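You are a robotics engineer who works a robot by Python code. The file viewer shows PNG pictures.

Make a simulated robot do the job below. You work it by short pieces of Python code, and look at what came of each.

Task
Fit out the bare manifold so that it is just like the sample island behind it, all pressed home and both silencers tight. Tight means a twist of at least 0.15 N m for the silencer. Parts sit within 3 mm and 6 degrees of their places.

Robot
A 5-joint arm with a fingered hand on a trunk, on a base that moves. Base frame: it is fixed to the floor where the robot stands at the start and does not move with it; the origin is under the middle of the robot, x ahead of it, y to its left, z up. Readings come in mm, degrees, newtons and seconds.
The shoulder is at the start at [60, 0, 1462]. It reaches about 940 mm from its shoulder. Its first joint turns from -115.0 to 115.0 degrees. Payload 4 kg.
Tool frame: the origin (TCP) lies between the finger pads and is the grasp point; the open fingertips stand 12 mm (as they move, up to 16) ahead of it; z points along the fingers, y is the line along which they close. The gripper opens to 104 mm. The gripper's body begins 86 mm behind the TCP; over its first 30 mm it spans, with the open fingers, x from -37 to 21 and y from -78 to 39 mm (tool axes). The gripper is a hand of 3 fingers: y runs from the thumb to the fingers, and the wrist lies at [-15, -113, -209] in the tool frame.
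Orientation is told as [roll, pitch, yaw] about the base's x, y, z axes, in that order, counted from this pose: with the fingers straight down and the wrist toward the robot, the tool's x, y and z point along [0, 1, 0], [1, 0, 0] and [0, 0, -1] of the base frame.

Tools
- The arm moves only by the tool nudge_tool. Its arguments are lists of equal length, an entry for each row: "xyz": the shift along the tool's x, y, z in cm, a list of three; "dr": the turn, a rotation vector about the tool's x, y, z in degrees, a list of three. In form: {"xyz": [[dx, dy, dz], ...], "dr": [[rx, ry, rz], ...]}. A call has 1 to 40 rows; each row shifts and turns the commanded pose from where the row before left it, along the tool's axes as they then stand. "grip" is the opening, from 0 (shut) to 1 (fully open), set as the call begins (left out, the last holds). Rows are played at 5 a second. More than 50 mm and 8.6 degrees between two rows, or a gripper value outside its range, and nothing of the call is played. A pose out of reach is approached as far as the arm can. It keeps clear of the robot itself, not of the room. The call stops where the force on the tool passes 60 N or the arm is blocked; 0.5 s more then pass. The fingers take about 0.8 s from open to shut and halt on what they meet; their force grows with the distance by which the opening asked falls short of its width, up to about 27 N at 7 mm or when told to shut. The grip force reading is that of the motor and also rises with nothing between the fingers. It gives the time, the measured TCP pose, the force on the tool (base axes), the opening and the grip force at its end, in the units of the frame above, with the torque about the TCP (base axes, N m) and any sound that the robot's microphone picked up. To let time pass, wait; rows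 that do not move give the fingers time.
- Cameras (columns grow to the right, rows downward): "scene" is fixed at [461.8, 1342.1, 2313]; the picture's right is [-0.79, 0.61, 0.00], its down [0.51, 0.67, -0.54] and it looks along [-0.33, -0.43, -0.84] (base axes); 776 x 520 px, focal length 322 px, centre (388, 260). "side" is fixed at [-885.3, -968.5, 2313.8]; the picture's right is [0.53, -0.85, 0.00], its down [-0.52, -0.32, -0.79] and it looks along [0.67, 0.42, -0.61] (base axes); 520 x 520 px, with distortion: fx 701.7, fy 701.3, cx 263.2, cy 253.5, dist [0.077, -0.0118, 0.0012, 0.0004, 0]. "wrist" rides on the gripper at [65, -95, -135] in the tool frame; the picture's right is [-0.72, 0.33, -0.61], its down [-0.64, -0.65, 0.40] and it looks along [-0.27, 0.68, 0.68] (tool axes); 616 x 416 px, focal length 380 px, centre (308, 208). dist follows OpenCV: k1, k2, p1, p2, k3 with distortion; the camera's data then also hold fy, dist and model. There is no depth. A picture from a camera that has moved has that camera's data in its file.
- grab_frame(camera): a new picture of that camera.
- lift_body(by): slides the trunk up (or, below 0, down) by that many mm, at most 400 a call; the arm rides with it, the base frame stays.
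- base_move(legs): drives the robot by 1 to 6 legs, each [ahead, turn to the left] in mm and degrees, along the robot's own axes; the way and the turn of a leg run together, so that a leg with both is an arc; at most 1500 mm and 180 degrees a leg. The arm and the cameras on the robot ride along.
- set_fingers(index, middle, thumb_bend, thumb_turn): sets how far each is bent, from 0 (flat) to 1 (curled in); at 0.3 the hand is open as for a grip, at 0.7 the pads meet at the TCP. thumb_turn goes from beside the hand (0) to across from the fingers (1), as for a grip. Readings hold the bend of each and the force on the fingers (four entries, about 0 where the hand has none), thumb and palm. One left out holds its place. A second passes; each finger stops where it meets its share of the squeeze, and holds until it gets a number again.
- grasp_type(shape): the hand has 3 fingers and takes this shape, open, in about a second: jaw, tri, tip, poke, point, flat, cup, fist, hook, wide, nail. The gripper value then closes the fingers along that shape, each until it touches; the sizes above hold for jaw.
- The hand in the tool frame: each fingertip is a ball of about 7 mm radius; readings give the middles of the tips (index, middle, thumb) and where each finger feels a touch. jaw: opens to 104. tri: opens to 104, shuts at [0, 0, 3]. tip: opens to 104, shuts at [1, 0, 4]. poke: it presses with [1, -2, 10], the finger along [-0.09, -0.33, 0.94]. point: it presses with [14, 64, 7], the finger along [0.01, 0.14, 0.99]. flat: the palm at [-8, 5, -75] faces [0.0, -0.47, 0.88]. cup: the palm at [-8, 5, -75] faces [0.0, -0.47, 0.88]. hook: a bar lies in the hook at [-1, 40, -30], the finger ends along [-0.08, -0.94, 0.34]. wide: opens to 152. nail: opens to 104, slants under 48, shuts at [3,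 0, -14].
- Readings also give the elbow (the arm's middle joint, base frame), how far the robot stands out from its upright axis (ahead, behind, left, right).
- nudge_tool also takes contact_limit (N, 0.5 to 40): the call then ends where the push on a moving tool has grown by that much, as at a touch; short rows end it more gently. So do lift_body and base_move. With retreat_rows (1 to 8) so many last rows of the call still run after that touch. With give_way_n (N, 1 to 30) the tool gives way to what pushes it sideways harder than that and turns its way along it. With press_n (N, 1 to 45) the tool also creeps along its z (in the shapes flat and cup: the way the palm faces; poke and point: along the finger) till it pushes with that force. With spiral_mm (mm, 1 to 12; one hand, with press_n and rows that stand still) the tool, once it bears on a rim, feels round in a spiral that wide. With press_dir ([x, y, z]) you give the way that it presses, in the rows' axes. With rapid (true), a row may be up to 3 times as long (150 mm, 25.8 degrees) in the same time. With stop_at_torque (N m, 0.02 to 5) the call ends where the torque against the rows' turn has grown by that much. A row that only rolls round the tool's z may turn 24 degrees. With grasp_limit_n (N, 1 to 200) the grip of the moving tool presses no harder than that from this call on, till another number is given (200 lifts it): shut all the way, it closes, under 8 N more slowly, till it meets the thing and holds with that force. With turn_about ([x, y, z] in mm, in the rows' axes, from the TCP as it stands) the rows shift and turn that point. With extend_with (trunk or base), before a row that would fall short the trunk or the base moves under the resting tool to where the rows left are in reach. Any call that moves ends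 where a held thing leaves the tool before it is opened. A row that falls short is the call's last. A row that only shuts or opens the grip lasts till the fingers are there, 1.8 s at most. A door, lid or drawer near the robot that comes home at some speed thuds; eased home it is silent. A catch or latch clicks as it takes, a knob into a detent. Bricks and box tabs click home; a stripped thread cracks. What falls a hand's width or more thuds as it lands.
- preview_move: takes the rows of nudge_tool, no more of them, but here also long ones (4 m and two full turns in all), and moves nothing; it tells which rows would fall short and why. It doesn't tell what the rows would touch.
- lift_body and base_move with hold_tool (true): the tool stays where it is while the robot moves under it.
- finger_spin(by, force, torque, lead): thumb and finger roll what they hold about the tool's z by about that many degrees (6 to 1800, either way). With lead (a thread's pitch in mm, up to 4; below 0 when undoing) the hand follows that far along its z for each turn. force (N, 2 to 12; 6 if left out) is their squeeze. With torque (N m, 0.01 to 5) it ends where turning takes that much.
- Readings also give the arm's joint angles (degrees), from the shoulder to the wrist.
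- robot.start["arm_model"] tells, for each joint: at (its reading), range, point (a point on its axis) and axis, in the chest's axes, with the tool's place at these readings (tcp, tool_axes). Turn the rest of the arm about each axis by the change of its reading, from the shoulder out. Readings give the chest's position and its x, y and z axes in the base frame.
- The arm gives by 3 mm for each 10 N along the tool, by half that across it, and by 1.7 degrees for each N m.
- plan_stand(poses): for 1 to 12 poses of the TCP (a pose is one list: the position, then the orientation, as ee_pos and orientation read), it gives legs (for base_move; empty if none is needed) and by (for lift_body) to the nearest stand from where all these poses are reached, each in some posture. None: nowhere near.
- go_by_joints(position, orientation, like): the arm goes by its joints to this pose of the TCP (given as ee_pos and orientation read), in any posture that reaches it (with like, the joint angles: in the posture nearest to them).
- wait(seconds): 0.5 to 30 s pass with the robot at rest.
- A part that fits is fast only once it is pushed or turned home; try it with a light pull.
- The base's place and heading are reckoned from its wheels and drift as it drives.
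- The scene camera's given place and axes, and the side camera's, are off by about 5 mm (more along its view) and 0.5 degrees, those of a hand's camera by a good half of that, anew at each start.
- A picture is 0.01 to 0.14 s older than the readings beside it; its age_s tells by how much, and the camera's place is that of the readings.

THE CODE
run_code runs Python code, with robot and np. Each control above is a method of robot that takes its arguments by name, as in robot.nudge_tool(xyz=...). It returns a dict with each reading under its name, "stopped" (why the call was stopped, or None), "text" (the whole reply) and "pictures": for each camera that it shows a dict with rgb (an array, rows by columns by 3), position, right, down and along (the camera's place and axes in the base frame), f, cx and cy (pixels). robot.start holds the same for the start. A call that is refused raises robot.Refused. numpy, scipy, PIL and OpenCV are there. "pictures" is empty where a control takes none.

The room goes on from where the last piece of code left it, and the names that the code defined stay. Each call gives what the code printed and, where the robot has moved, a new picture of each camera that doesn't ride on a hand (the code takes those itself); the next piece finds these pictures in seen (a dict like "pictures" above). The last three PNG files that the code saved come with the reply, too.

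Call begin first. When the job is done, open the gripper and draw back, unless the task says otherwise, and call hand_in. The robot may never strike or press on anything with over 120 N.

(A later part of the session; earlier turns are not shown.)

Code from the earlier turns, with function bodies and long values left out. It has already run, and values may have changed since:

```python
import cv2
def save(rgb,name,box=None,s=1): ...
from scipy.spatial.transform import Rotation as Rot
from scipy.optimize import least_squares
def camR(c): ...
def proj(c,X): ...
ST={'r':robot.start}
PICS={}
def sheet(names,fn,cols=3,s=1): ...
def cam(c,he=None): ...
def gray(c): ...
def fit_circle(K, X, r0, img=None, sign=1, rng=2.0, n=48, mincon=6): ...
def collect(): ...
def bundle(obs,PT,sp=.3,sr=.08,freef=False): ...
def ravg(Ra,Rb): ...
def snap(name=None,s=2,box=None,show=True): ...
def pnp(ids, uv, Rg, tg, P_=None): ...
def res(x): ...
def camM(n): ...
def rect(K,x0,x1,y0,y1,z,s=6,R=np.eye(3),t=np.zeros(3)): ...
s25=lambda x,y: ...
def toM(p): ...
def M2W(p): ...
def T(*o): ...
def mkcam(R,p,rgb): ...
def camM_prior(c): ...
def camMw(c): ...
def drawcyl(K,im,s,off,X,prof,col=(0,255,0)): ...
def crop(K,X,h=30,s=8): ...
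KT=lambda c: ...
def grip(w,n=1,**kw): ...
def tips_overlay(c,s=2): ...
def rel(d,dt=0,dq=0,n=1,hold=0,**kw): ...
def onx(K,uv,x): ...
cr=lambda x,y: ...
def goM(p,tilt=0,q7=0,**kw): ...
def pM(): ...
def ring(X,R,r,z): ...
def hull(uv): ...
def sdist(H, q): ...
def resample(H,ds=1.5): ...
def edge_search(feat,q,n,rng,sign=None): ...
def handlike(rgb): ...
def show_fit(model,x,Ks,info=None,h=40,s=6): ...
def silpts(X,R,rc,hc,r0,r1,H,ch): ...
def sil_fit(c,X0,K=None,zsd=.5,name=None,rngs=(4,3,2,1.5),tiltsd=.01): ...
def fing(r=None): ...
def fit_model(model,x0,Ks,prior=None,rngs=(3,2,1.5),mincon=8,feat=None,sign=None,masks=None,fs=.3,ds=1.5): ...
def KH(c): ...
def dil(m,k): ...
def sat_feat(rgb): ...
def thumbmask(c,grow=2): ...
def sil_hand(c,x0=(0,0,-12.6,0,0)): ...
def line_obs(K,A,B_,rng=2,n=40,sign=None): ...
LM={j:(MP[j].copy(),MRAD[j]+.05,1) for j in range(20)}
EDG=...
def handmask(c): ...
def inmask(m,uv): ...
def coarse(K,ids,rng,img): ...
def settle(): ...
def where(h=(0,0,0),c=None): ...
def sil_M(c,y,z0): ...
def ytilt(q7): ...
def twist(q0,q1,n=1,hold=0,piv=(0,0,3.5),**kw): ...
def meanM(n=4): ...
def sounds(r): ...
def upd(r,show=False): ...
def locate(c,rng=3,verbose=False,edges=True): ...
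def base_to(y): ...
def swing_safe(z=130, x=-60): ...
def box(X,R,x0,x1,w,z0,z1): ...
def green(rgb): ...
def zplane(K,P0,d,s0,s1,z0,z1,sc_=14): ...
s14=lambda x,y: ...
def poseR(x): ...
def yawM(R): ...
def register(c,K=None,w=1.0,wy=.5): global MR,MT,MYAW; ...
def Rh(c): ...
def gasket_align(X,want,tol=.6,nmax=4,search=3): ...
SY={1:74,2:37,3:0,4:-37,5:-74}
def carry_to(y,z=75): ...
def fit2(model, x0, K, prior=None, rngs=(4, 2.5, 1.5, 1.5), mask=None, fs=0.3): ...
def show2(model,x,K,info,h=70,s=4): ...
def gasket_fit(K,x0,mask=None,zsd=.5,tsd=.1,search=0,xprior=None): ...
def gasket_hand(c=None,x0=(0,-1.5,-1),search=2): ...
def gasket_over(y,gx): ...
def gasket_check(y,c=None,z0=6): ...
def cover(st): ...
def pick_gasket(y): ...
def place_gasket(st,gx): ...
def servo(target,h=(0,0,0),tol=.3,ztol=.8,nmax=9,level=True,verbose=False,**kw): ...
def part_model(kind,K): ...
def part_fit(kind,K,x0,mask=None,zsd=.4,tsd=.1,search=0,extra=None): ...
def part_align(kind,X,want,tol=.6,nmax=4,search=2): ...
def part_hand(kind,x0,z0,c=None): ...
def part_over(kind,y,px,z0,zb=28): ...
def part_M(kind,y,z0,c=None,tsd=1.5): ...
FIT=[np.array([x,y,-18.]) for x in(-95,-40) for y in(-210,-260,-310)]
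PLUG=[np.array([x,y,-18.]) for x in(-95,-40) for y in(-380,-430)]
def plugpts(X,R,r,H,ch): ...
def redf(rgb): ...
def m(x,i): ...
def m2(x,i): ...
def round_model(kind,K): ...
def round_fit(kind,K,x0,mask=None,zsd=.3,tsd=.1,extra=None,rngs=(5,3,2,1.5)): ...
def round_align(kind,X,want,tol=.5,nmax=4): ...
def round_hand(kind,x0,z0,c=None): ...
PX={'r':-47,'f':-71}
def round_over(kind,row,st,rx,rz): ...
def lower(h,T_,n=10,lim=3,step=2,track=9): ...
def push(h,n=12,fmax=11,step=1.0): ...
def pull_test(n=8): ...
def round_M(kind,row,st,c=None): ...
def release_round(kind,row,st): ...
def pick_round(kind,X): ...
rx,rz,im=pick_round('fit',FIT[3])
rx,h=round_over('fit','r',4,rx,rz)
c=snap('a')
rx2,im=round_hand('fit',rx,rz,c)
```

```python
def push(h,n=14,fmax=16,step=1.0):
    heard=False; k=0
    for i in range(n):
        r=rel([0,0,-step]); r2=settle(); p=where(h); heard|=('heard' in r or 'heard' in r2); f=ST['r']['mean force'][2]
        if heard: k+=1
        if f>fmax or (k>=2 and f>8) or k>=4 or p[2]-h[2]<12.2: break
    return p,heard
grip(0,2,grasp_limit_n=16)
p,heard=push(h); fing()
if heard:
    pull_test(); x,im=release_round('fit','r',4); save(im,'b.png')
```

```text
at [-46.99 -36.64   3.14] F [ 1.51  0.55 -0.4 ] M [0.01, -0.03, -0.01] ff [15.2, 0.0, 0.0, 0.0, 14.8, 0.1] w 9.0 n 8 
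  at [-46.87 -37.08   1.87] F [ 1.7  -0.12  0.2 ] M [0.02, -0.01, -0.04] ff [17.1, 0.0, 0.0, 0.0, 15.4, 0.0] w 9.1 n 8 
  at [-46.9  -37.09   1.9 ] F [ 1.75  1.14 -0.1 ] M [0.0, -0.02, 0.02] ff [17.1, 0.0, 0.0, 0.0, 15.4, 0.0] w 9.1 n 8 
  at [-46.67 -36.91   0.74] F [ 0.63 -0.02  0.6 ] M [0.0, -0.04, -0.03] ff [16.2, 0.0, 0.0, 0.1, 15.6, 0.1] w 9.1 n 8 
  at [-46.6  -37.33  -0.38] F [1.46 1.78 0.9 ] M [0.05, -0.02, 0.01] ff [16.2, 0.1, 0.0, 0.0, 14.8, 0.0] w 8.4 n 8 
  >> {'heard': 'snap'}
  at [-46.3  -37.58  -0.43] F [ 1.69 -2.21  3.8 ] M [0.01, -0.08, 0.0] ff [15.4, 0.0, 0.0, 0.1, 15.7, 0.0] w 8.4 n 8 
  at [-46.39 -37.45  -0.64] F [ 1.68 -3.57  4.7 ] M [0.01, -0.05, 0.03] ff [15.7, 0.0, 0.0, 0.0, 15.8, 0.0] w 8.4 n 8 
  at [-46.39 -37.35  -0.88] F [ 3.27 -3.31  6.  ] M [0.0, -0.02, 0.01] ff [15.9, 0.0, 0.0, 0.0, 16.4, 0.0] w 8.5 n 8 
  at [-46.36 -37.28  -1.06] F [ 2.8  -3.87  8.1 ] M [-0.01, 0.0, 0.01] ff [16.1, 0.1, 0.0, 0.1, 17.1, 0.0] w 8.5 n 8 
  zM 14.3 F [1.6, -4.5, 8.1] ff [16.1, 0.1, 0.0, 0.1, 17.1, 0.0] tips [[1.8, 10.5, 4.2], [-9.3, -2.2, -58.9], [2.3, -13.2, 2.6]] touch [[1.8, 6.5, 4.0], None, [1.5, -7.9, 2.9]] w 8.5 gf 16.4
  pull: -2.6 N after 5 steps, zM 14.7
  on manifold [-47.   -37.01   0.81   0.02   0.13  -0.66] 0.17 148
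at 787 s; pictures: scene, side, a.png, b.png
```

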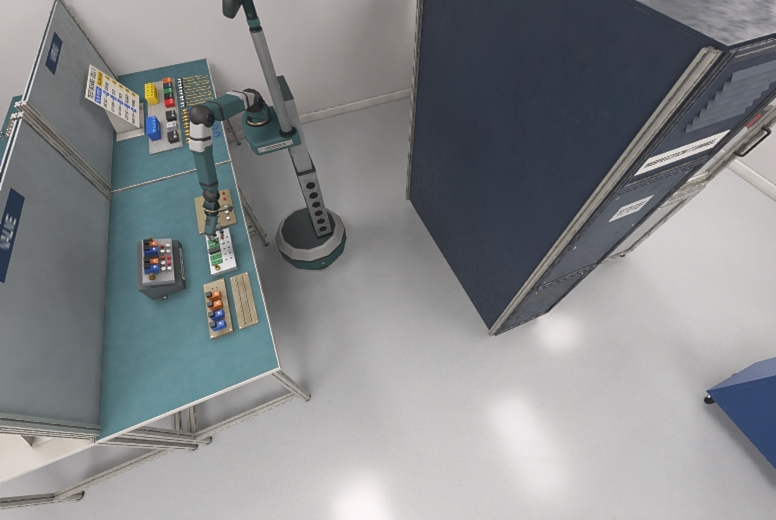

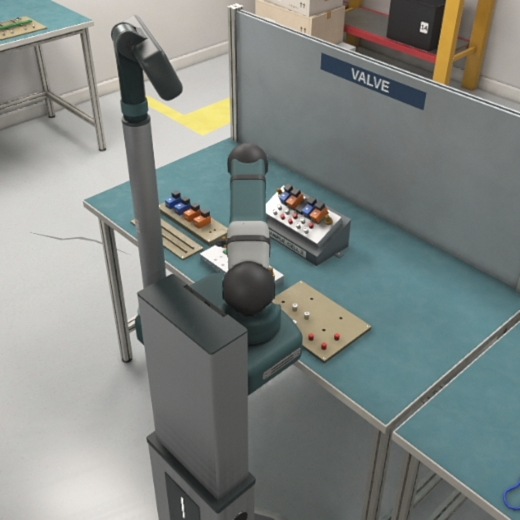

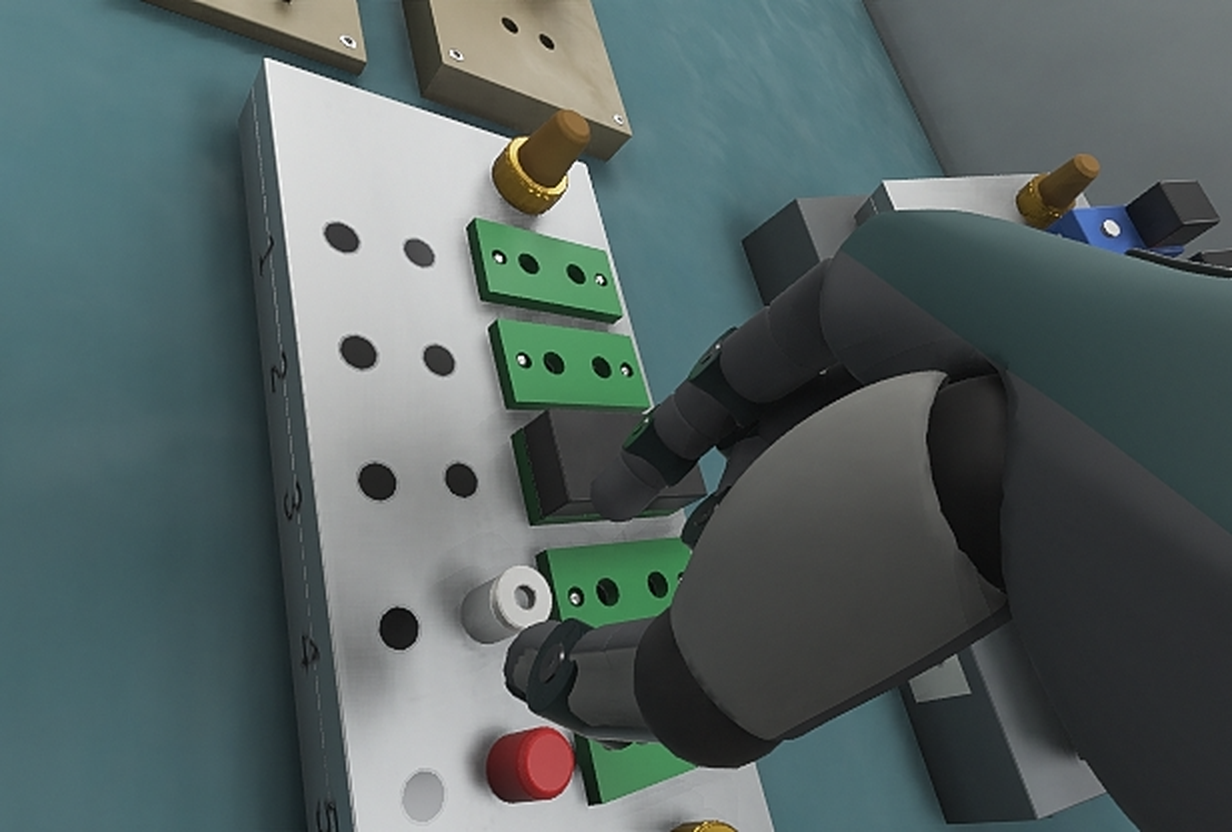

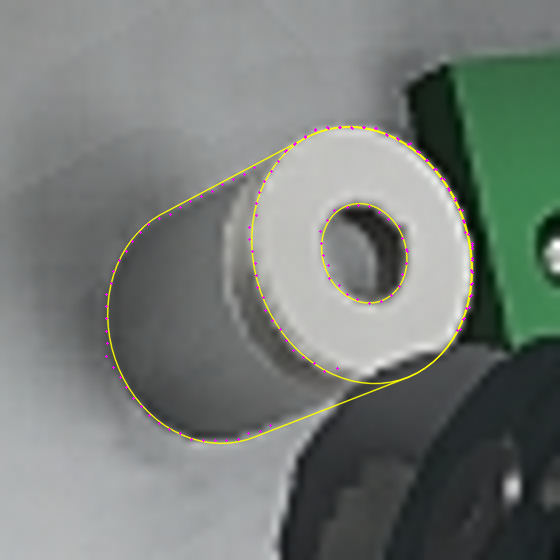

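```python
SN=['samp1','samp2','samp3']
sl={'samp1':[(232,374),(299,316),(401,411),(531,641),(586,583),(620,721),(20,265),(360,7),(708,866)],
    'samp2':[(234,347),(308,296),(420,396),(572,642),(623,580),(671,730),None,(346,43),None],
    'samp3':[(211,162),(281,128),(397,232),(561,466),(603,415),(662,553),None,None,(759,744)]}
SP=np.array([[-71,74,18],[-47,74,18],[-47,37,18],[-71,-37,18],[-47,-37,18],[-71,-74,18],[-87,135,0],[37,135,0],[-87,-135,0]],float)
Kc=np.array([[380.2,0,307.5],[0,380.2,207.5],[0,0,1]]); SK=[]
for n in SN:
    ii=[i for i,u in enumerate(sl[n]) if u]; uv=np.array([s25(*sl[n][i]) for i in ii])
    ok,rv,tv=cv2.solvePnP(SP[ii],uv,Kc,None,flags=cv2.SOLVEPNP_SQPNP); R=cv2.Rodrigues(rv)[0].T; SK.append(mkcam(R,-R@tv[:,0],PICS[n]['rgb']))
H=18.
for it in range(3):
    D=[]
    for K,n in zip(SK,SN):
        img=K['rgb'].min(2).astype(float); hm=handmask(dict(PICS[n],r={'fingertips':[[6,58,3],[-11,59,4],[0,-59,2.5]]})); cs=[]
        for j in range(6):
            f=fit_circle(K,np.r_[SP[j,:2],H],3.0,img,sign=1,rng=1.3)
            if f and f[2]<.2: cs.append((j,proj(K,f[0])[0]))
        eo=[]
        for A,B_ in EDG:
            P_=A+np.linspace(0,1,80)[:,None]*(B_-A); q=proj(K,P_); t=q[-1]-q[0]; t/=np.linalg.norm(t); e,con,ok=edge_search(gray(K),q,np.tile([t[1],-t[0]],(80,1)),2); ok&=(con>20)&~inmask(hm,q)
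            if ok.sum()>8: eo.append((A,B_,e[ok]))
        D.append((cs,eo))
    def mk(K,x): return mkcam(Rot.from_rotvec(x[3:]/100).as_matrix()@camR(K),K['position']+x[:3],K['rgb'])
    def res(x):
        out=[]
        for i,(K,(cs,eo)) in enumerate(zip(SK,D)):
            Kx=mk(K,x[1+6*i:7+6*i])
            for j,uv in cs: out.append((proj(Kx,np.r_[SP[j,:2],x[0]])[0]-uv)/.12)
            for A,B_,e in eo:
                a,b=proj(Kx,[A,B_]); t=(b-a)/np.linalg.norm(b-a); out.append(((e-a)@[t[1],-t[0]])/.4)
        return np.concatenate(out)
    s=least_squares(res,np.r_[H,np.zeros(18)],loss='cauchy'); H=s.x[0]; SK=[mk(K,s.x[1+6*i:7+6*i]) for i,K in enumerate(SK)]
    print('fitting top',H,np.sqrt(np.linalg.pinv(s.jac.T@s.jac)[0,0]),[(len(a),len(b)) for a,b in D])
for K in SK:
    print('fit',[round_fit('fit',K,[a,b,0],zsd=3,tsd=1,extra=lambda x:(x[:2]-[a,b])/.08,rngs=(2.5,1.5,1.5))[0][2].round(2) for a,b in((-71,74),(-47,74),(-71,-37),(-71,-74))],
      'plug',[round_fit('plug',K,[a,b,0],zsd=3,tsd=1,extra=lambda x:(x[:2]-[a,b])/.08,rngs=(2.5,1.5,1.5))[0][2].round(2) for a,b in((-71,37),(-71,0))],
      'plate',part_fit('plate',K,[0,0,6],zsd=3,extra=lambda x:x[:2]/.1)[0][2].round(2),'valve',[part_fit('valve',K,[0,y,6],zsd=3,extra=lambda x:(x[:2]-[0,y])/.1)[0][2].round(2) for y in(74,37)])
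```

```text
fitting top 18.70664873985552 0.08364553025115112 [(6, 4), (6, 3), (6, 4)]
fitting top 18.705955494138234 0.08428945733219591 [(6, 4), (6, 3), (6, 4)]
fitting top 18.712706496316535 0.08521178900077062 [(6, 4), (6, 3), (6, 4)]
fit [np.float64(-0.55), np.float64(-0.3), np.float64(-0.58), np.float64(0.35)] plug [np.float64(-0.09), np.float64(0.83)] plate 6.19 valve [np.float64(6.37), np.float64(6.56)]
fit [np.float64(0.34), np.float64(0.3), np.float64(0.25), np.float64(-0.12)] plug [np.float64(-0.13), np.float64(-0.06)] plate 7.08 valve [np.float64(6.32), np.float64(6.38)]
fit [np.float64(0.41), np.float64(0.47), np.float64(0.49), np.float64(0.49)] plug [np.float64(0.17), np.float64(0.2)] plate 6.47 valve [np.float64(6.52), np.float64(6.27)]
at 787 s; pictures: none, as the robot has not moved
```

```python
def release_round(kind,row,st,w=21):
    grip(w,3); fing(); rel([0,0,32],n=5,hold=1,contact_limit=5); LM.pop((0 if row=='f' else 5)+st-1,None); grip(32,2)
    c=snap('a'); return round_M(kind,row,st,c)
def do_round(kind,X,row,st,w=21):
    rx,rz,im=pick_round(kind,X); ST['held']=(rx,rz)
    rx,h=round_over(kind,row,st,rx,rz); ST['held']=(rx,rz)
    p=lower(h,np.array([PX[row],SY[st],0.]),n=5,lim=4)
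    if p[2]>8.2:
        snap('a'); print('BEARS HIGH'); return False
    grip(0,2,grasp_limit_n=16)
    p,heard=push(h)
    if not heard:
        snap('a'); fing(); print('NO SNAP'); return False
    pull_test(); x,im2=release_round(kind,row,st,w); save(np.hstack([im[:,-560:],im2]),'b.png'); return True
do_round('plug',PLUG[3],'r',3,w=18)
```

```text
align [ -1.44  -1.27 -15.51] 60 0.14 at [ -40.93 -430.39  -18.13]
  align [-0.07  0.65 -0.24] 78 0.24 at [ -40.13 -430.7   -18.29]
  align [-0.04  0.63 -9.53] 78 0.26 at [ -40.13 -430.69  -18.28]
  align [ 0.57 -0.27  0.1 ] 90 0.19 at [ -40.07 -430.88  -18.09]
  align [ 0.57 -0.58  0.03] 90 0.24 at [ -39.99 -431.12  -17.93]
  align [-0.25 -0.38 -1.11] 86 0.24 at [ -39.77 -429.74  -17.94]
  align [-0.17  0.54  0.18] 91 0.22 at [ -39.48 -429.89  -18.01]
  zM -3.4 F [0.4, -0.9, -0.7] ff [8.3, 0.0, 0.0, 0.1, 7.9, 0.0] tips [[0.8, 11.9, 4.0], [-7.8, -3.8, -53.9], [0.2, -14.5, 1.6]] touch [[1.2, 6.7, 4.8], None, [1.2, -8.5, 3.0]] w 12.4 gf 10.1
  in hand [  0.14   0.57 -14.48  -0.    -0.63   0.18] 46 0.23 [0.23 0.13 0.2  1.   0.88 1.25]
  zM 69.0 F [-0.2, -0.1, 0.4] ff [8.6, 0.0, 0.0, 0.1, 8.7, 0.0] tips [[0.8, 11.9, 4.0], [-7.8, -2.6, -59.0], [1.6, -14.1, 2.6]] touch [[1.1, 7.2, 4.3], None, [1.7, -8.5, 2.8]] w 11.0 gf 9.9
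  in hand [  0.1    0.89 -14.51  -0.01  -0.18   0.35] 39 0.2 [0.23 0.13 0.2  1.   0.91 1.25]
loc n 7 3 rms 0.024 tcpM [-48.16  -1.34  40.92] sd [0.06 0.03 0.09] ori [-0.09 -0.1  50.07] vs read [ 0.42  0.08 -0.08]
reg [611.18   2.   889.82] -16.37
  in hand [  0.02   0.71 -14.5    0.02  -0.38   0.74] 43 0.27 [0.23 0.13 0.2  1.   0.94 1.2 ]
  servo end 1 err [-0.26  0.34  0.14] ori [-0.1   0.03 50.05] n 6 3
  in hand [  0.31   0.74 -14.49  -0.04  -0.19   0.75] 45 0.28 [0.23 0.13 0.2  1.   0.95 1.22]
  servo end 6 err [ 0.16 -0.2   0.16] ori [-0.06  0.05 50.04] n 6 3
  at [-47.33   0.55  12.28] F [ 0.81  0.45 -0.4 ] M [-0.02, 0.0, -0.01] ff [8.9, 0.0, 0.1, 0.1, 9.0, 0.1] w 12.4 n 6 
  at [-46.87  -0.55  10.28] F [-0.3   0.33  1.1 ] M [0.0, 0.0, -0.03] ff [8.9, 0.0, 0.1, 0.0, 8.9, 0.0] w 12.8 n 6 
  at [-46.91   0.65   8.62] F [0.99 1.23 0.3 ] M [0.05, -0.03, 0.0] ff [9.5, 0.0, 0.1, 0.0, 8.6, 0.0] w 12.9 n 6 
  at [-47.13   0.11   7.01] F [-0.27  0.55  2.6 ] M [0.03, -0.03, -0.01] ff [9.9, 0.0, 0.0, 0.1, 8.7, 0.0] w 11.7 n 6 
  at [-47.36   0.55   5.52] F [0.7 0.1 3.4] M [0.04, -0.03, 0.01] ff [10.0, 0.0, 0.0, 0.1, 9.4, 0.0] w 12.2 n 6 
  at [-47.07   0.37   4.91] F [1.67 1.43 4.4 ] M [0.0, -0.03, -0.03] ff [15.6, 0.1, 0.0, 0.0, 14.8, 0.0] w 10.5 n 6 
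  at [-46.29   0.09   4.61] F [ 0.95 -0.76  5.5 ] M [-0.03, 0.03, 0.02] ff [16.2, 0.0, 0.0, 0.1, 16.0, 0.0] w 11.0 n 6 
  at [-46.4   -0.08   4.17] F [ 2.73 -0.76  5.7 ] M [-0.02, -0.05, -0.01] ff [16.9, 0.0, 0.0, 0.0, 16.2, 0.1] w 11.1 n 6 
  at [-46.32   0.02   3.88] F [ 3.58 -2.6   6.6 ] M [-0.03, -0.02, 0.02] ff [16.7, 0.0, 0.0, 0.1, 16.5, 0.0] w 11.1 n 6 
  at [-46.26   0.24   3.53] F [ 2.16 -2.39  8.3 ] M [-0.07, -0.05, 0.01] ff [16.7, 0.2, 0.0, 0.1, 17.1, 0.0] w 11.6 n 6 
  at [-46.23   0.45   3.24] F [ 1.33 -3.47 10.6 ] M [-0.02, 0.02, 0.05] ff [16.7, 0.1, 0.0, 0.0, 17.6, 0.1] w 11.7 n 6 
  at [-46.38   0.32   2.98] F [ 2.6  -1.74 11.8 ] M [-0.01, 0.02, 0.0] ff [17.4, 0.1, 0.0, 0.0, 17.7, 0.0] w 11.5 n 6 
  at [-46.24   0.88   2.21] F [ 2.92 -0.71 10.6 ] M [0.07, 0.0, 0.01] ff [16.8, 0.0, 0.0, 0.0, 15.0, 0.0] w 12.1 n 6 
  at [-46.26   1.54   1.17] F [ 2.65 -0.16 12.5 ] M [0.01, 0.0, 0.03] ff [16.8, 0.0, 0.0, 0.1, 15.3, 0.1] w 12.4 n 6 
  at [-46.23   1.49   0.92] F [ 2.26 -0.59 14.4 ] M [0.01, 0.01, -0.03] ff [17.1, 0.0, 0.1, 0.0, 15.4, 0.1] w 12.0 n 6 
  at [-46.21   1.45   0.9 ] F [ 1.87  0.03 14.3 ] M [0.06, 0.01, 0.0] ff [17.2, 0.1, 0.2, 0.0, 15.3, 0.1] w 12.0 n 6 
  at [-46.34   1.59   0.47] F [ 1.83 -0.19 16.5 ] M [0.03, 0.02, 0.01] ff [17.0, 0.0, 0.1, 0.1, 16.1, 0.0] w 12.0 n 6 
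  at [-46.58   1.83  -0.44] F [ 0.95 -0.03 16.1 ] M [0.08, 0.05, -0.03] ff [16.8, 0.0, 0.0, 0.1, 16.5, 0.1] w 12.1 n 6 
  zM 14.7 F [0.9, -0.3, 16.1] ff [16.8, 0.0, 0.0, 0.1, 16.5, 0.1] tips [[5.5, 9.7, 2.1], [-7.8, -2.6, -59.0], [6.0, -12.6, 1.6]] touch [[4.2, 6.1, 2.9], None, [3.6, -8.1, 2.0]] w 12.1 gf 16.4
NO SNAP
at 833 s; pictures: scene, side, a.png
```

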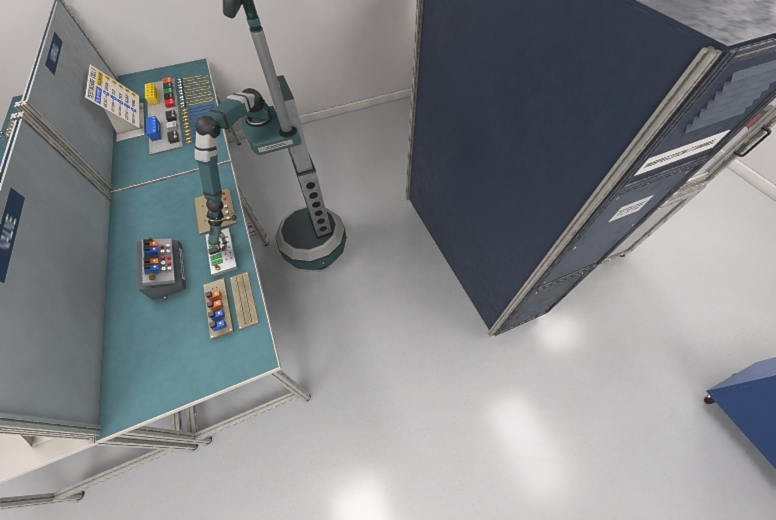

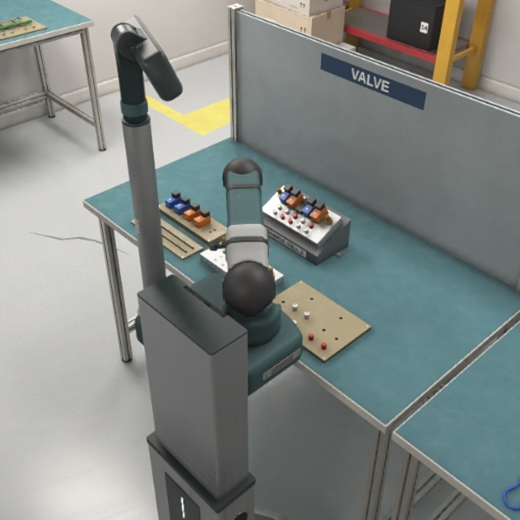

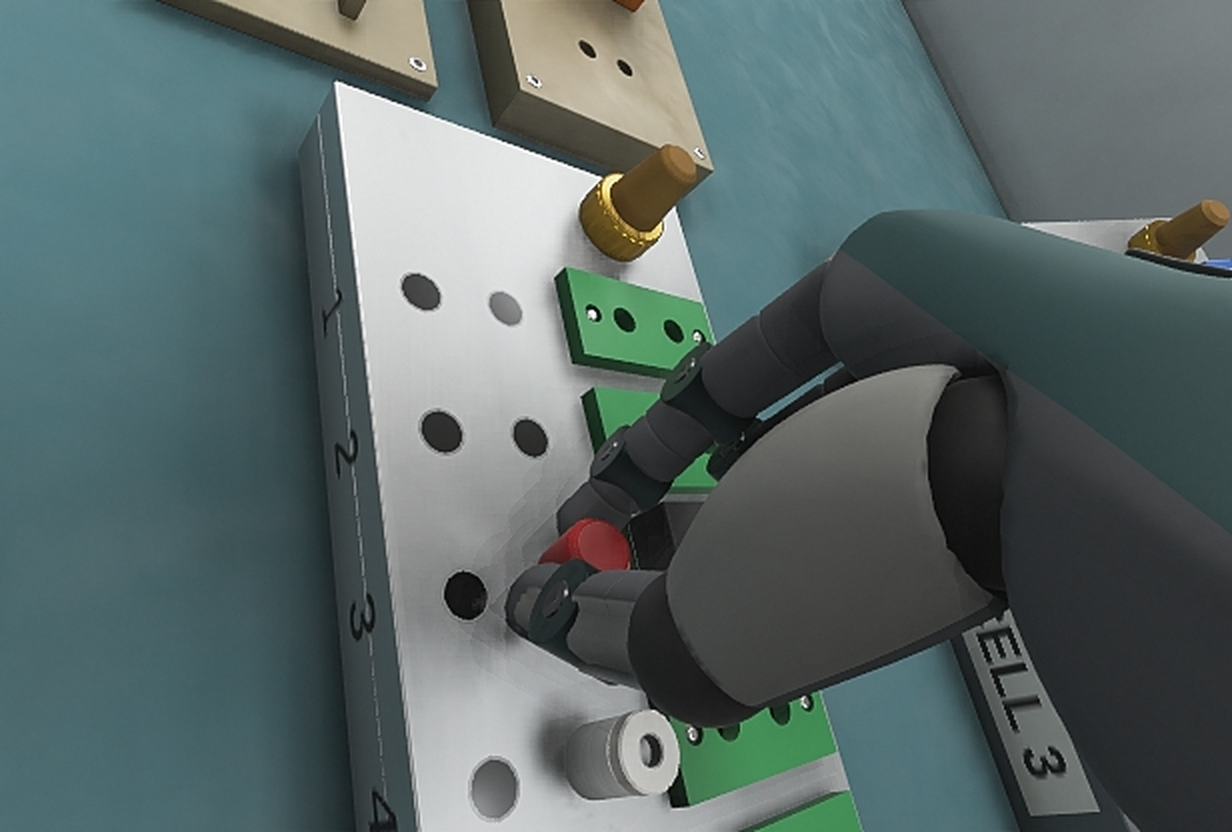

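```python
for i in range(6):
    rel([0,0,1.2]); settle(); where(h)
    if ST['r']['mean force'][2]<3: break
grip(20,3); fing(); rel([0,0,32],n=5,hold=1,contact_limit=5); grip(32,2)
c=snap('a'); K=locate(c); x,info,im=round_fit('plug',K,[-47,0,3],thumbmask(c),zsd=5,tsd=5,extra=lambda x:(x[:2]-[-47,0])/.4); print(x,info['mad'],info['sd']); save(im,'b.png')
```

```text
at [-46.97   1.13  -0.92] F [ 0.48  0.14 14.2 ] M [0.04, 0.03, 0.02] ff [17.0, 0.0, 0.0, 0.0, 16.1, 0.0] w 12.1 n 6 
  at [-46.99   1.05  -0.72] F [ 1.42  0.83 13.2 ] M [0.04, 0.06, 0.01] ff [17.1, 0.1, 0.1, 0.1, 15.6, 0.1] w 12.1 n 6 
  at [-47.08   1.    -0.63] F [ 0.93  1.11 10.2 ] M [0.07, 0.03, -0.01] ff [17.3, 0.0, 0.1, 0.0, 15.7, 0.1] w 12.1 n 6 
  at [-47.14   1.02  -0.36] F [0.93 1.11 8.4 ] M [0.03, 0.02, -0.02] ff [16.6, 0.0, 0.0, 0.0, 15.9, 0.1] w 12.1 n 6 
  at [-47.16   1.03  -0.24] F [0.49 0.46 7.5 ] M [0.05, -0.02, -0.02] ff [16.5, 0.1, 0.1, 0.0, 15.6, 0.1] w 12.2 n 6 
  at [-47.24   0.74   0.11] F [1.69 1.33 5.2 ] M [0.06, -0.04, 0.01] ff [16.2, 0.0, 0.0, 0.0, 14.5, 0.0] w 12.1 n 6 
  zM 14.8 F [-0.4, -0.1, 0.6] ff [0.1, 0.0, 0.1, 0.0, 0.0, 0.1] tips [[1.3, 16.8, 4.0], [-8.8, -4.1, -47.6], [1.1, -18.0, 2.4]] touch None w 20.7 gf 0.1
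[-47.24   0.83   4.59  -0.06  -4.9   -1.15] 0.19 [0.32 0.13 0.7  1.   0.97 1.89]
at 843 s; pictures: scene, side, a.png, b.png
```

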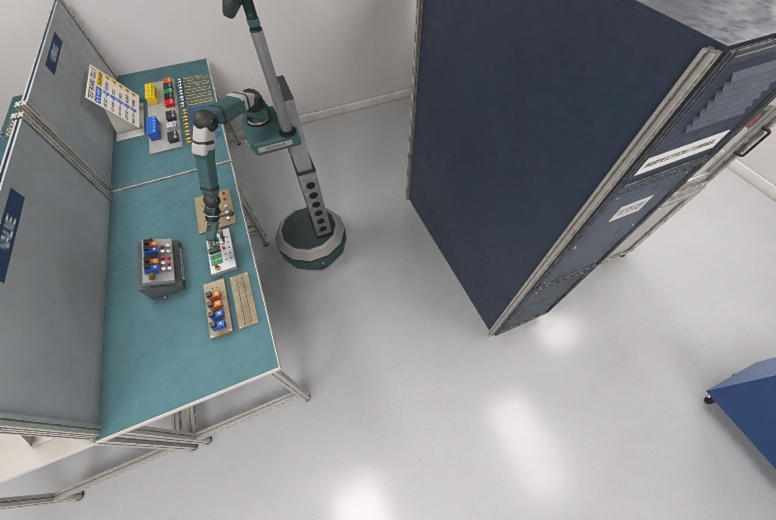

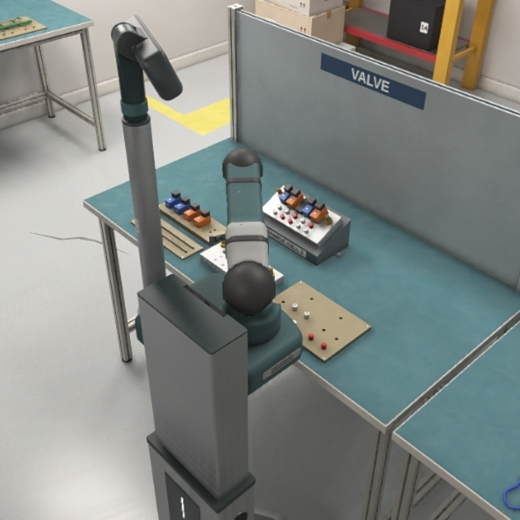

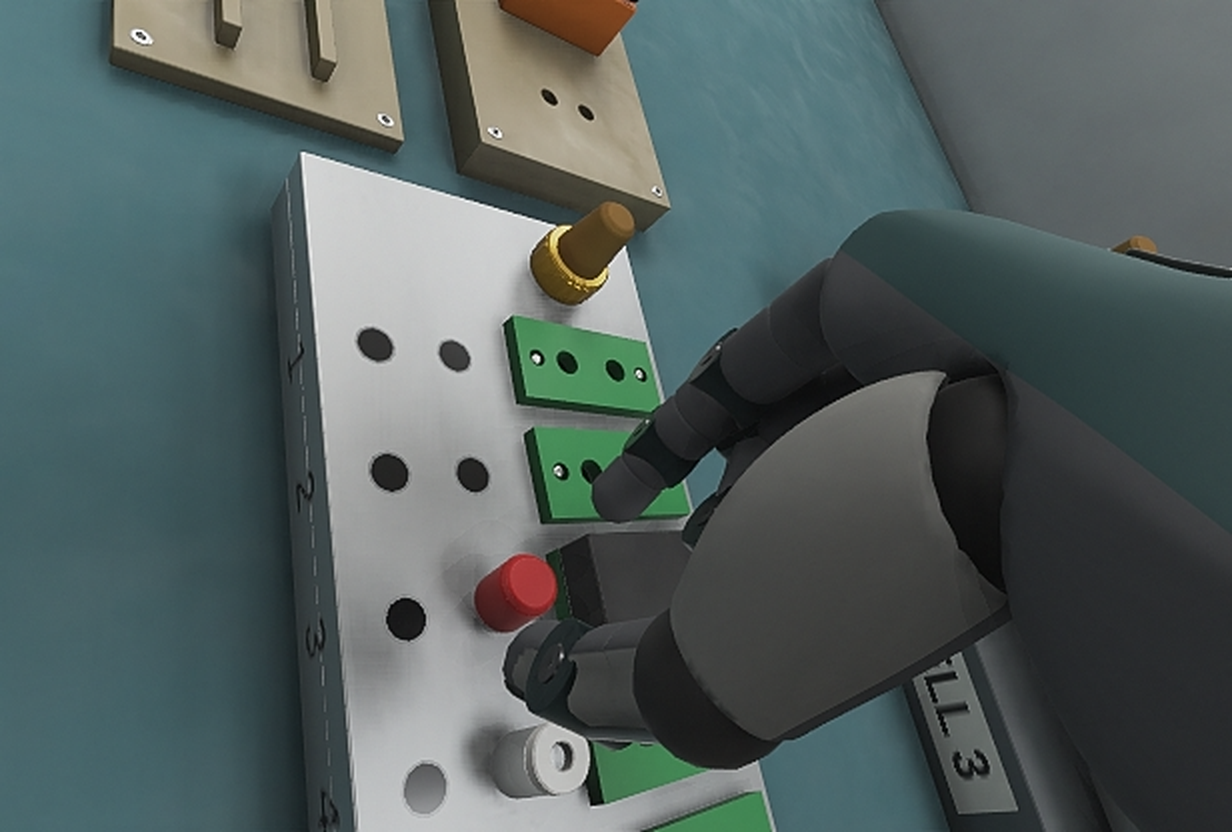

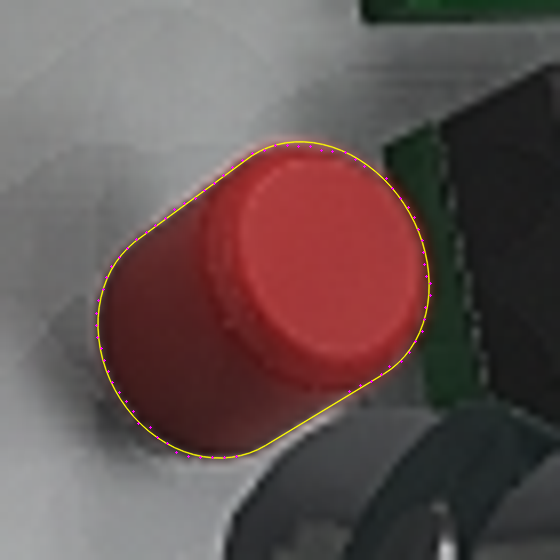

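```python
def plug_state(row,st,z0=2,c=None,kind='plug'):
    c=c or snap(); K=locate(c); T_=np.array([PX[row],SY[st]])
    x,info,im=round_fit(kind,K,np.r_[T_,z0],thumbmask(c),zsd=5,tsd=5,extra=lambda x:(x[:2]-T_-np.radians(1)*4*np.array([x[5],-x[4]]))/.2); print('  state',x,info['mad']); return x,im
grip(24,2); rel([0,0,-20],n=4,hold=1,contact_limit=3)
c,K=servo([-47,0,20.5],(0,0,0),tol=.3,ztol=.8,contact_limit=3); fing()
grip(0,5,grasp_limit_n=4); fing(); x,im0=plug_state('r',3,4.5)
rel([0,0,1.5]); settle(); where(); x,im1=plug_state('r',3,5)
grip(21,3); fing(); x,im2=plug_state('r',3,3.5); save(np.hstack([im0,im1,im2]),'b.png')
```

```text
servo end 3 err [0.   0.03 0.32] ori [-0.07 -0.02 50.1 ] n 6 3
  zM 21.0 F [-1.3, 0.3, 0.8] ff [1.3, 0.0, 0.0, 0.0, 0.1, 0.0] tips [[0.5, 19.3, 4.0], [-8.7, -3.4, -47.3], [-0.6, -20.4, 3.5]] touch [[-4.7, 22.3, -0.6], None, None] w 23.9 gf 0.1
  zM 20.8 F [1.4, -0.4, 0.8] ff [3.8, 0.0, 0.0, 0.0, 3.3, 0.1] tips [[0.5, 11.5, 3.3], [-8.1, -3.7, -55.0], [-0.3, -14.8, 3.3]] touch [[2.0, 7.3, 4.0], None, [1.2, -9.0, 3.0]] w 11.0 gf 4.5
  state [-47.18   0.39   4.     0.01  -2.89  -0.79] 0.12
  at [-46.18  -0.36  20.86] F [-0.49 -1.18 -2.3 ] M [0.01, 0.02, -0.04] ff [3.1, 0.0, 0.0, 0.0, 3.0, 0.1] w 10.8 n 6 
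  state [-47.2    0.39   4.05   0.03  -2.83  -0.96] 0.14
  zM 21.4 F [-1.8, 0.4, -0.3] ff [1.7, 0.0, 0.1, 0.0, 0.0, 0.0] tips [[-0.1, 16.9, 3.1], [-7.7, -3.2, -49.9], [-0.2, -19.1, 2.6]] touch [[-6.3, 21.0, 1.3], None, None] w 20.8 gf 0.1
  state [-47.19   0.5    4.07  -0.11  -3.51  -0.32] 0.19
at 852 s; pictures: scene, side, b.png
```

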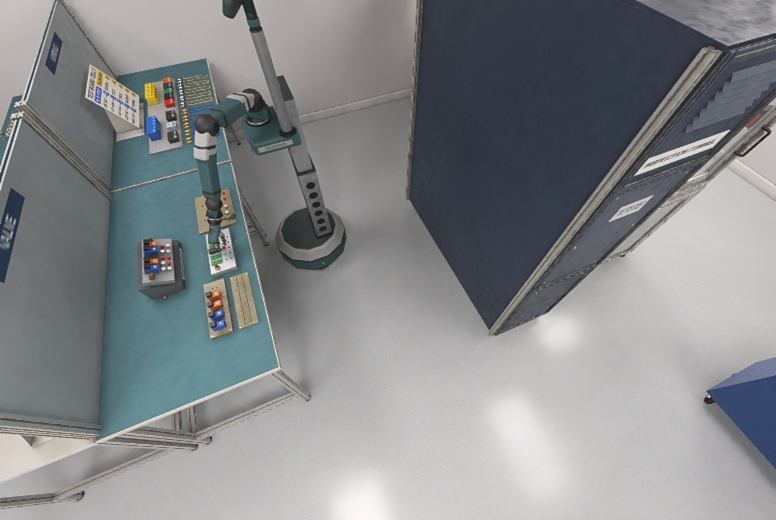

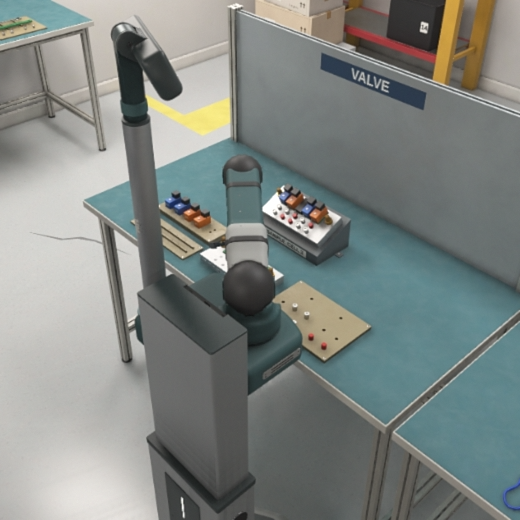

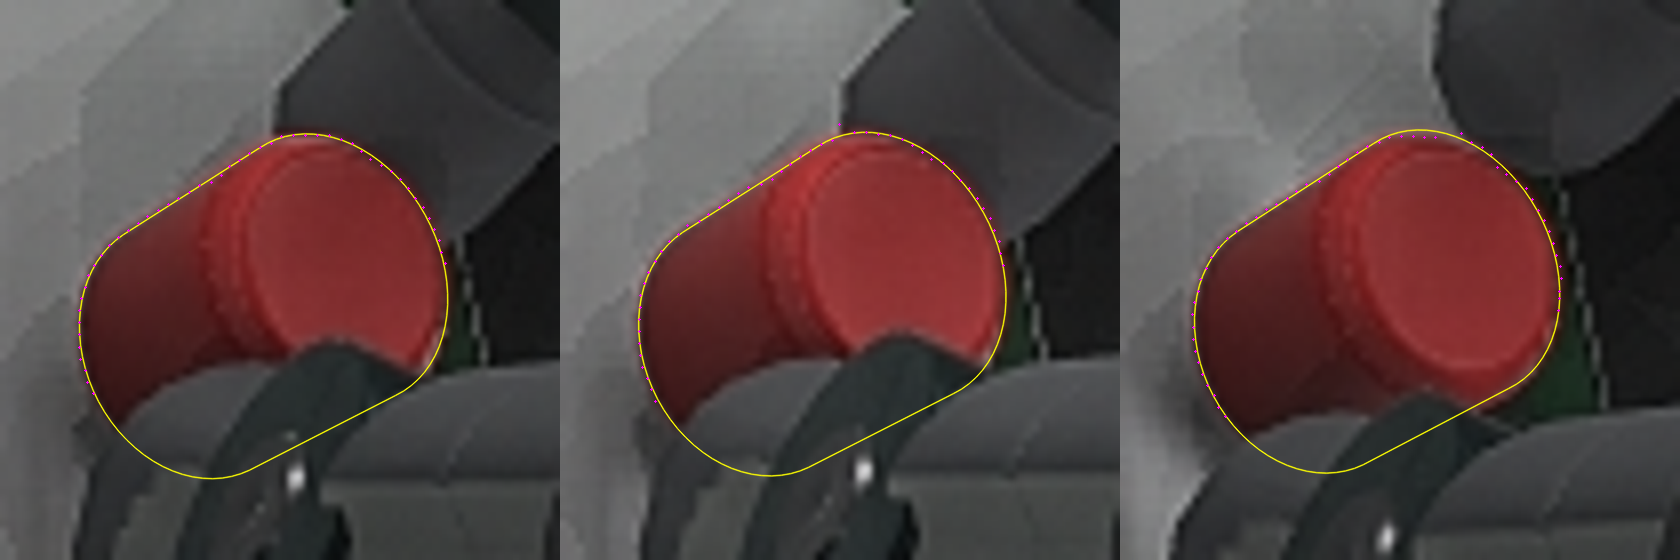

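```python
grip(0,4,grasp_limit_n=8); fing(); x,im0=plug_state('r',3,4)
for i in range(5):
    lean=np.array([x[5],-x[4]]); 
    if np.linalg.norm(lean)<1.0: break
    d=-lean/np.linalg.norm(lean)*.8; rel([d[0],d[1],0]); settle(); where(); x,im1=plug_state('r',3,x[2])
    if np.hypot(*ST['r']['mean force'][:2])>7: break
fing(); save(np.hstack([im0,im1]),'b.png')
```

```text
zM 21.8 F [-0.3, -1.1, 1.1] ff [4.0, 0.0, 0.0, 0.1, 4.6, 0.0] tips [[0.9, 14.1, 4.4], [-9.4, -2.9, -55.7], [-0.7, -13.2, 2.9]] touch [[1.8, 7.6, 3.2], None, [1.0, -7.8, 4.8]] w 11.9 gf 5.3
  state [-47.17   0.71   4.97   0.01  -5.59  -0.13] 0.17
  at [-46.57  -1.36  22.3 ] F [ 0.22 -0.04  0.6 ] M [0.0, 0.0, 0.0] ff [6.3, 0.0, 0.1, 0.1, 5.8, 0.0] w 10.8 n 6 
  state [-47.12   0.68   4.71   0.03  -5.67   0.16] 0.17
  at [-46.75  -1.64  21.88] F [0.34 0.62 1.1 ] M [-0.02, -0.02, -0.02] ff [7.1, 0.1, 0.1, 0.1, 6.2, 0.0] w 11.9 n 6 
  state [-47.17   0.6    4.76   0.02  -4.63  -0.48] 0.13
  at [-46.28  -2.35  21.94] F [0.68 0.51 0.9 ] M [0.04, -0.02, -0.02] ff [7.2, 0.1, 0.1, 0.0, 6.3, 0.0] w 11.9 n 6 
  state [-47.12   0.34   5.26  -0.03  -2.27  -0.2 ] 0.15
  at [-46.49  -2.64  21.9 ] F [0.09 0.76 0.6 ] M [0.05, -0.02, 0.02] ff [7.5, 0.1, 0.0, 0.0, 5.9, 0.0] w 11.9 n 6 
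  state [-47.05   0.32   5.    -0.02  -2.28   0.53] 0.13
  at [-47.04  -3.53  21.94] F [2.28 2.54 1.2 ] M [0.08, -0.07, 0.03] ff [8.0, 0.0, 0.0, 0.1, 5.6, 0.1] w 12.0 n 6 
  state [-47.09   0.13   4.87   0.03  -0.53  -0.19] 0.15
  zM 21.3 F [2.9, 1.8, 1.2] ff [8.0, 0.0, 0.0, 0.1, 5.6, 0.1] tips [[-0.1, 14.0, 3.5], [-9.0, -1.9, -58.0], [-0.4, -10.6, 3.1]] touch [[1.3, 9.0, 3.9], None, [0.9, -5.8, 1.4]] w 12.0 gf 7.8
at 859 s; pictures: scene, side, b.png
```

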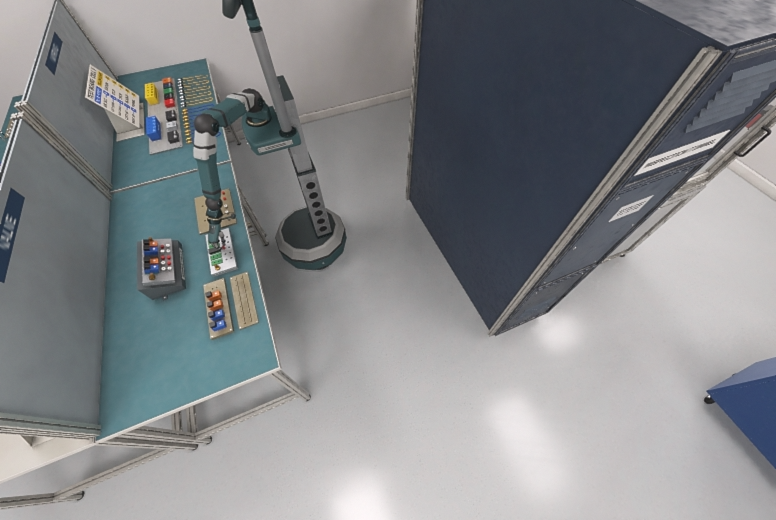

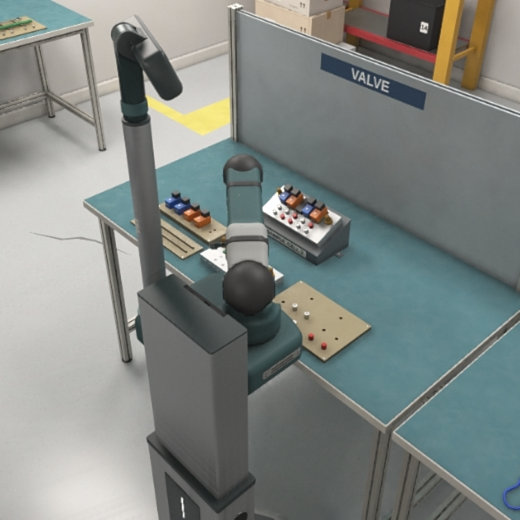

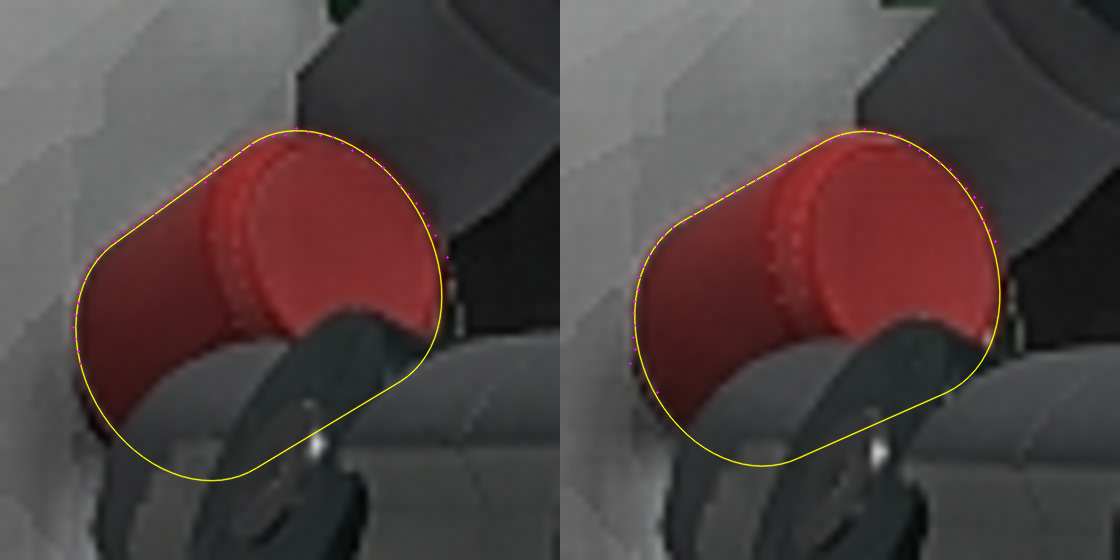

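```python
rel([.2,.6,0]); grip(20,3); x,im0=plug_state('r',3,4); rel([0,0,45],n=5,hold=1,contact_limit=5)
r=upd(robot.grasp_type(shape='poke')); settle(); fing(); c=snap('a'); K=locate(c,verbose=True); x,im1=plug_state('r',3,4,c); save(np.hstack([im0,im1]),'b.png')
```

```text
state [-47.08   0.08   5.42   0.02   0.27   0.15] 0.18
  zM 67.5 F [-0.8, 0.1, 0.1] ff [0.1, 0.0, 0.0, 0.1, 0.0, 0.0] tips [[2.2, -0.1, 3.3], [-8.9, -4.2, -47.0], [8.4, -3.4, -40.3]] touch None w 0.0 gf 0.0
loc n 6 3 rms 0.030 tcpM [-46.89  -4.33  66.91] sd [0.09 0.07 0.12] ori [-0.17 -0.   50.01] vs read [-0.45  0.36 -0.12]
  state [-47.07  -0.01   5.42   0.03   0.14  -0.63] 0.19
at 866 s; pictures: scene, side, a.png, b.png
```

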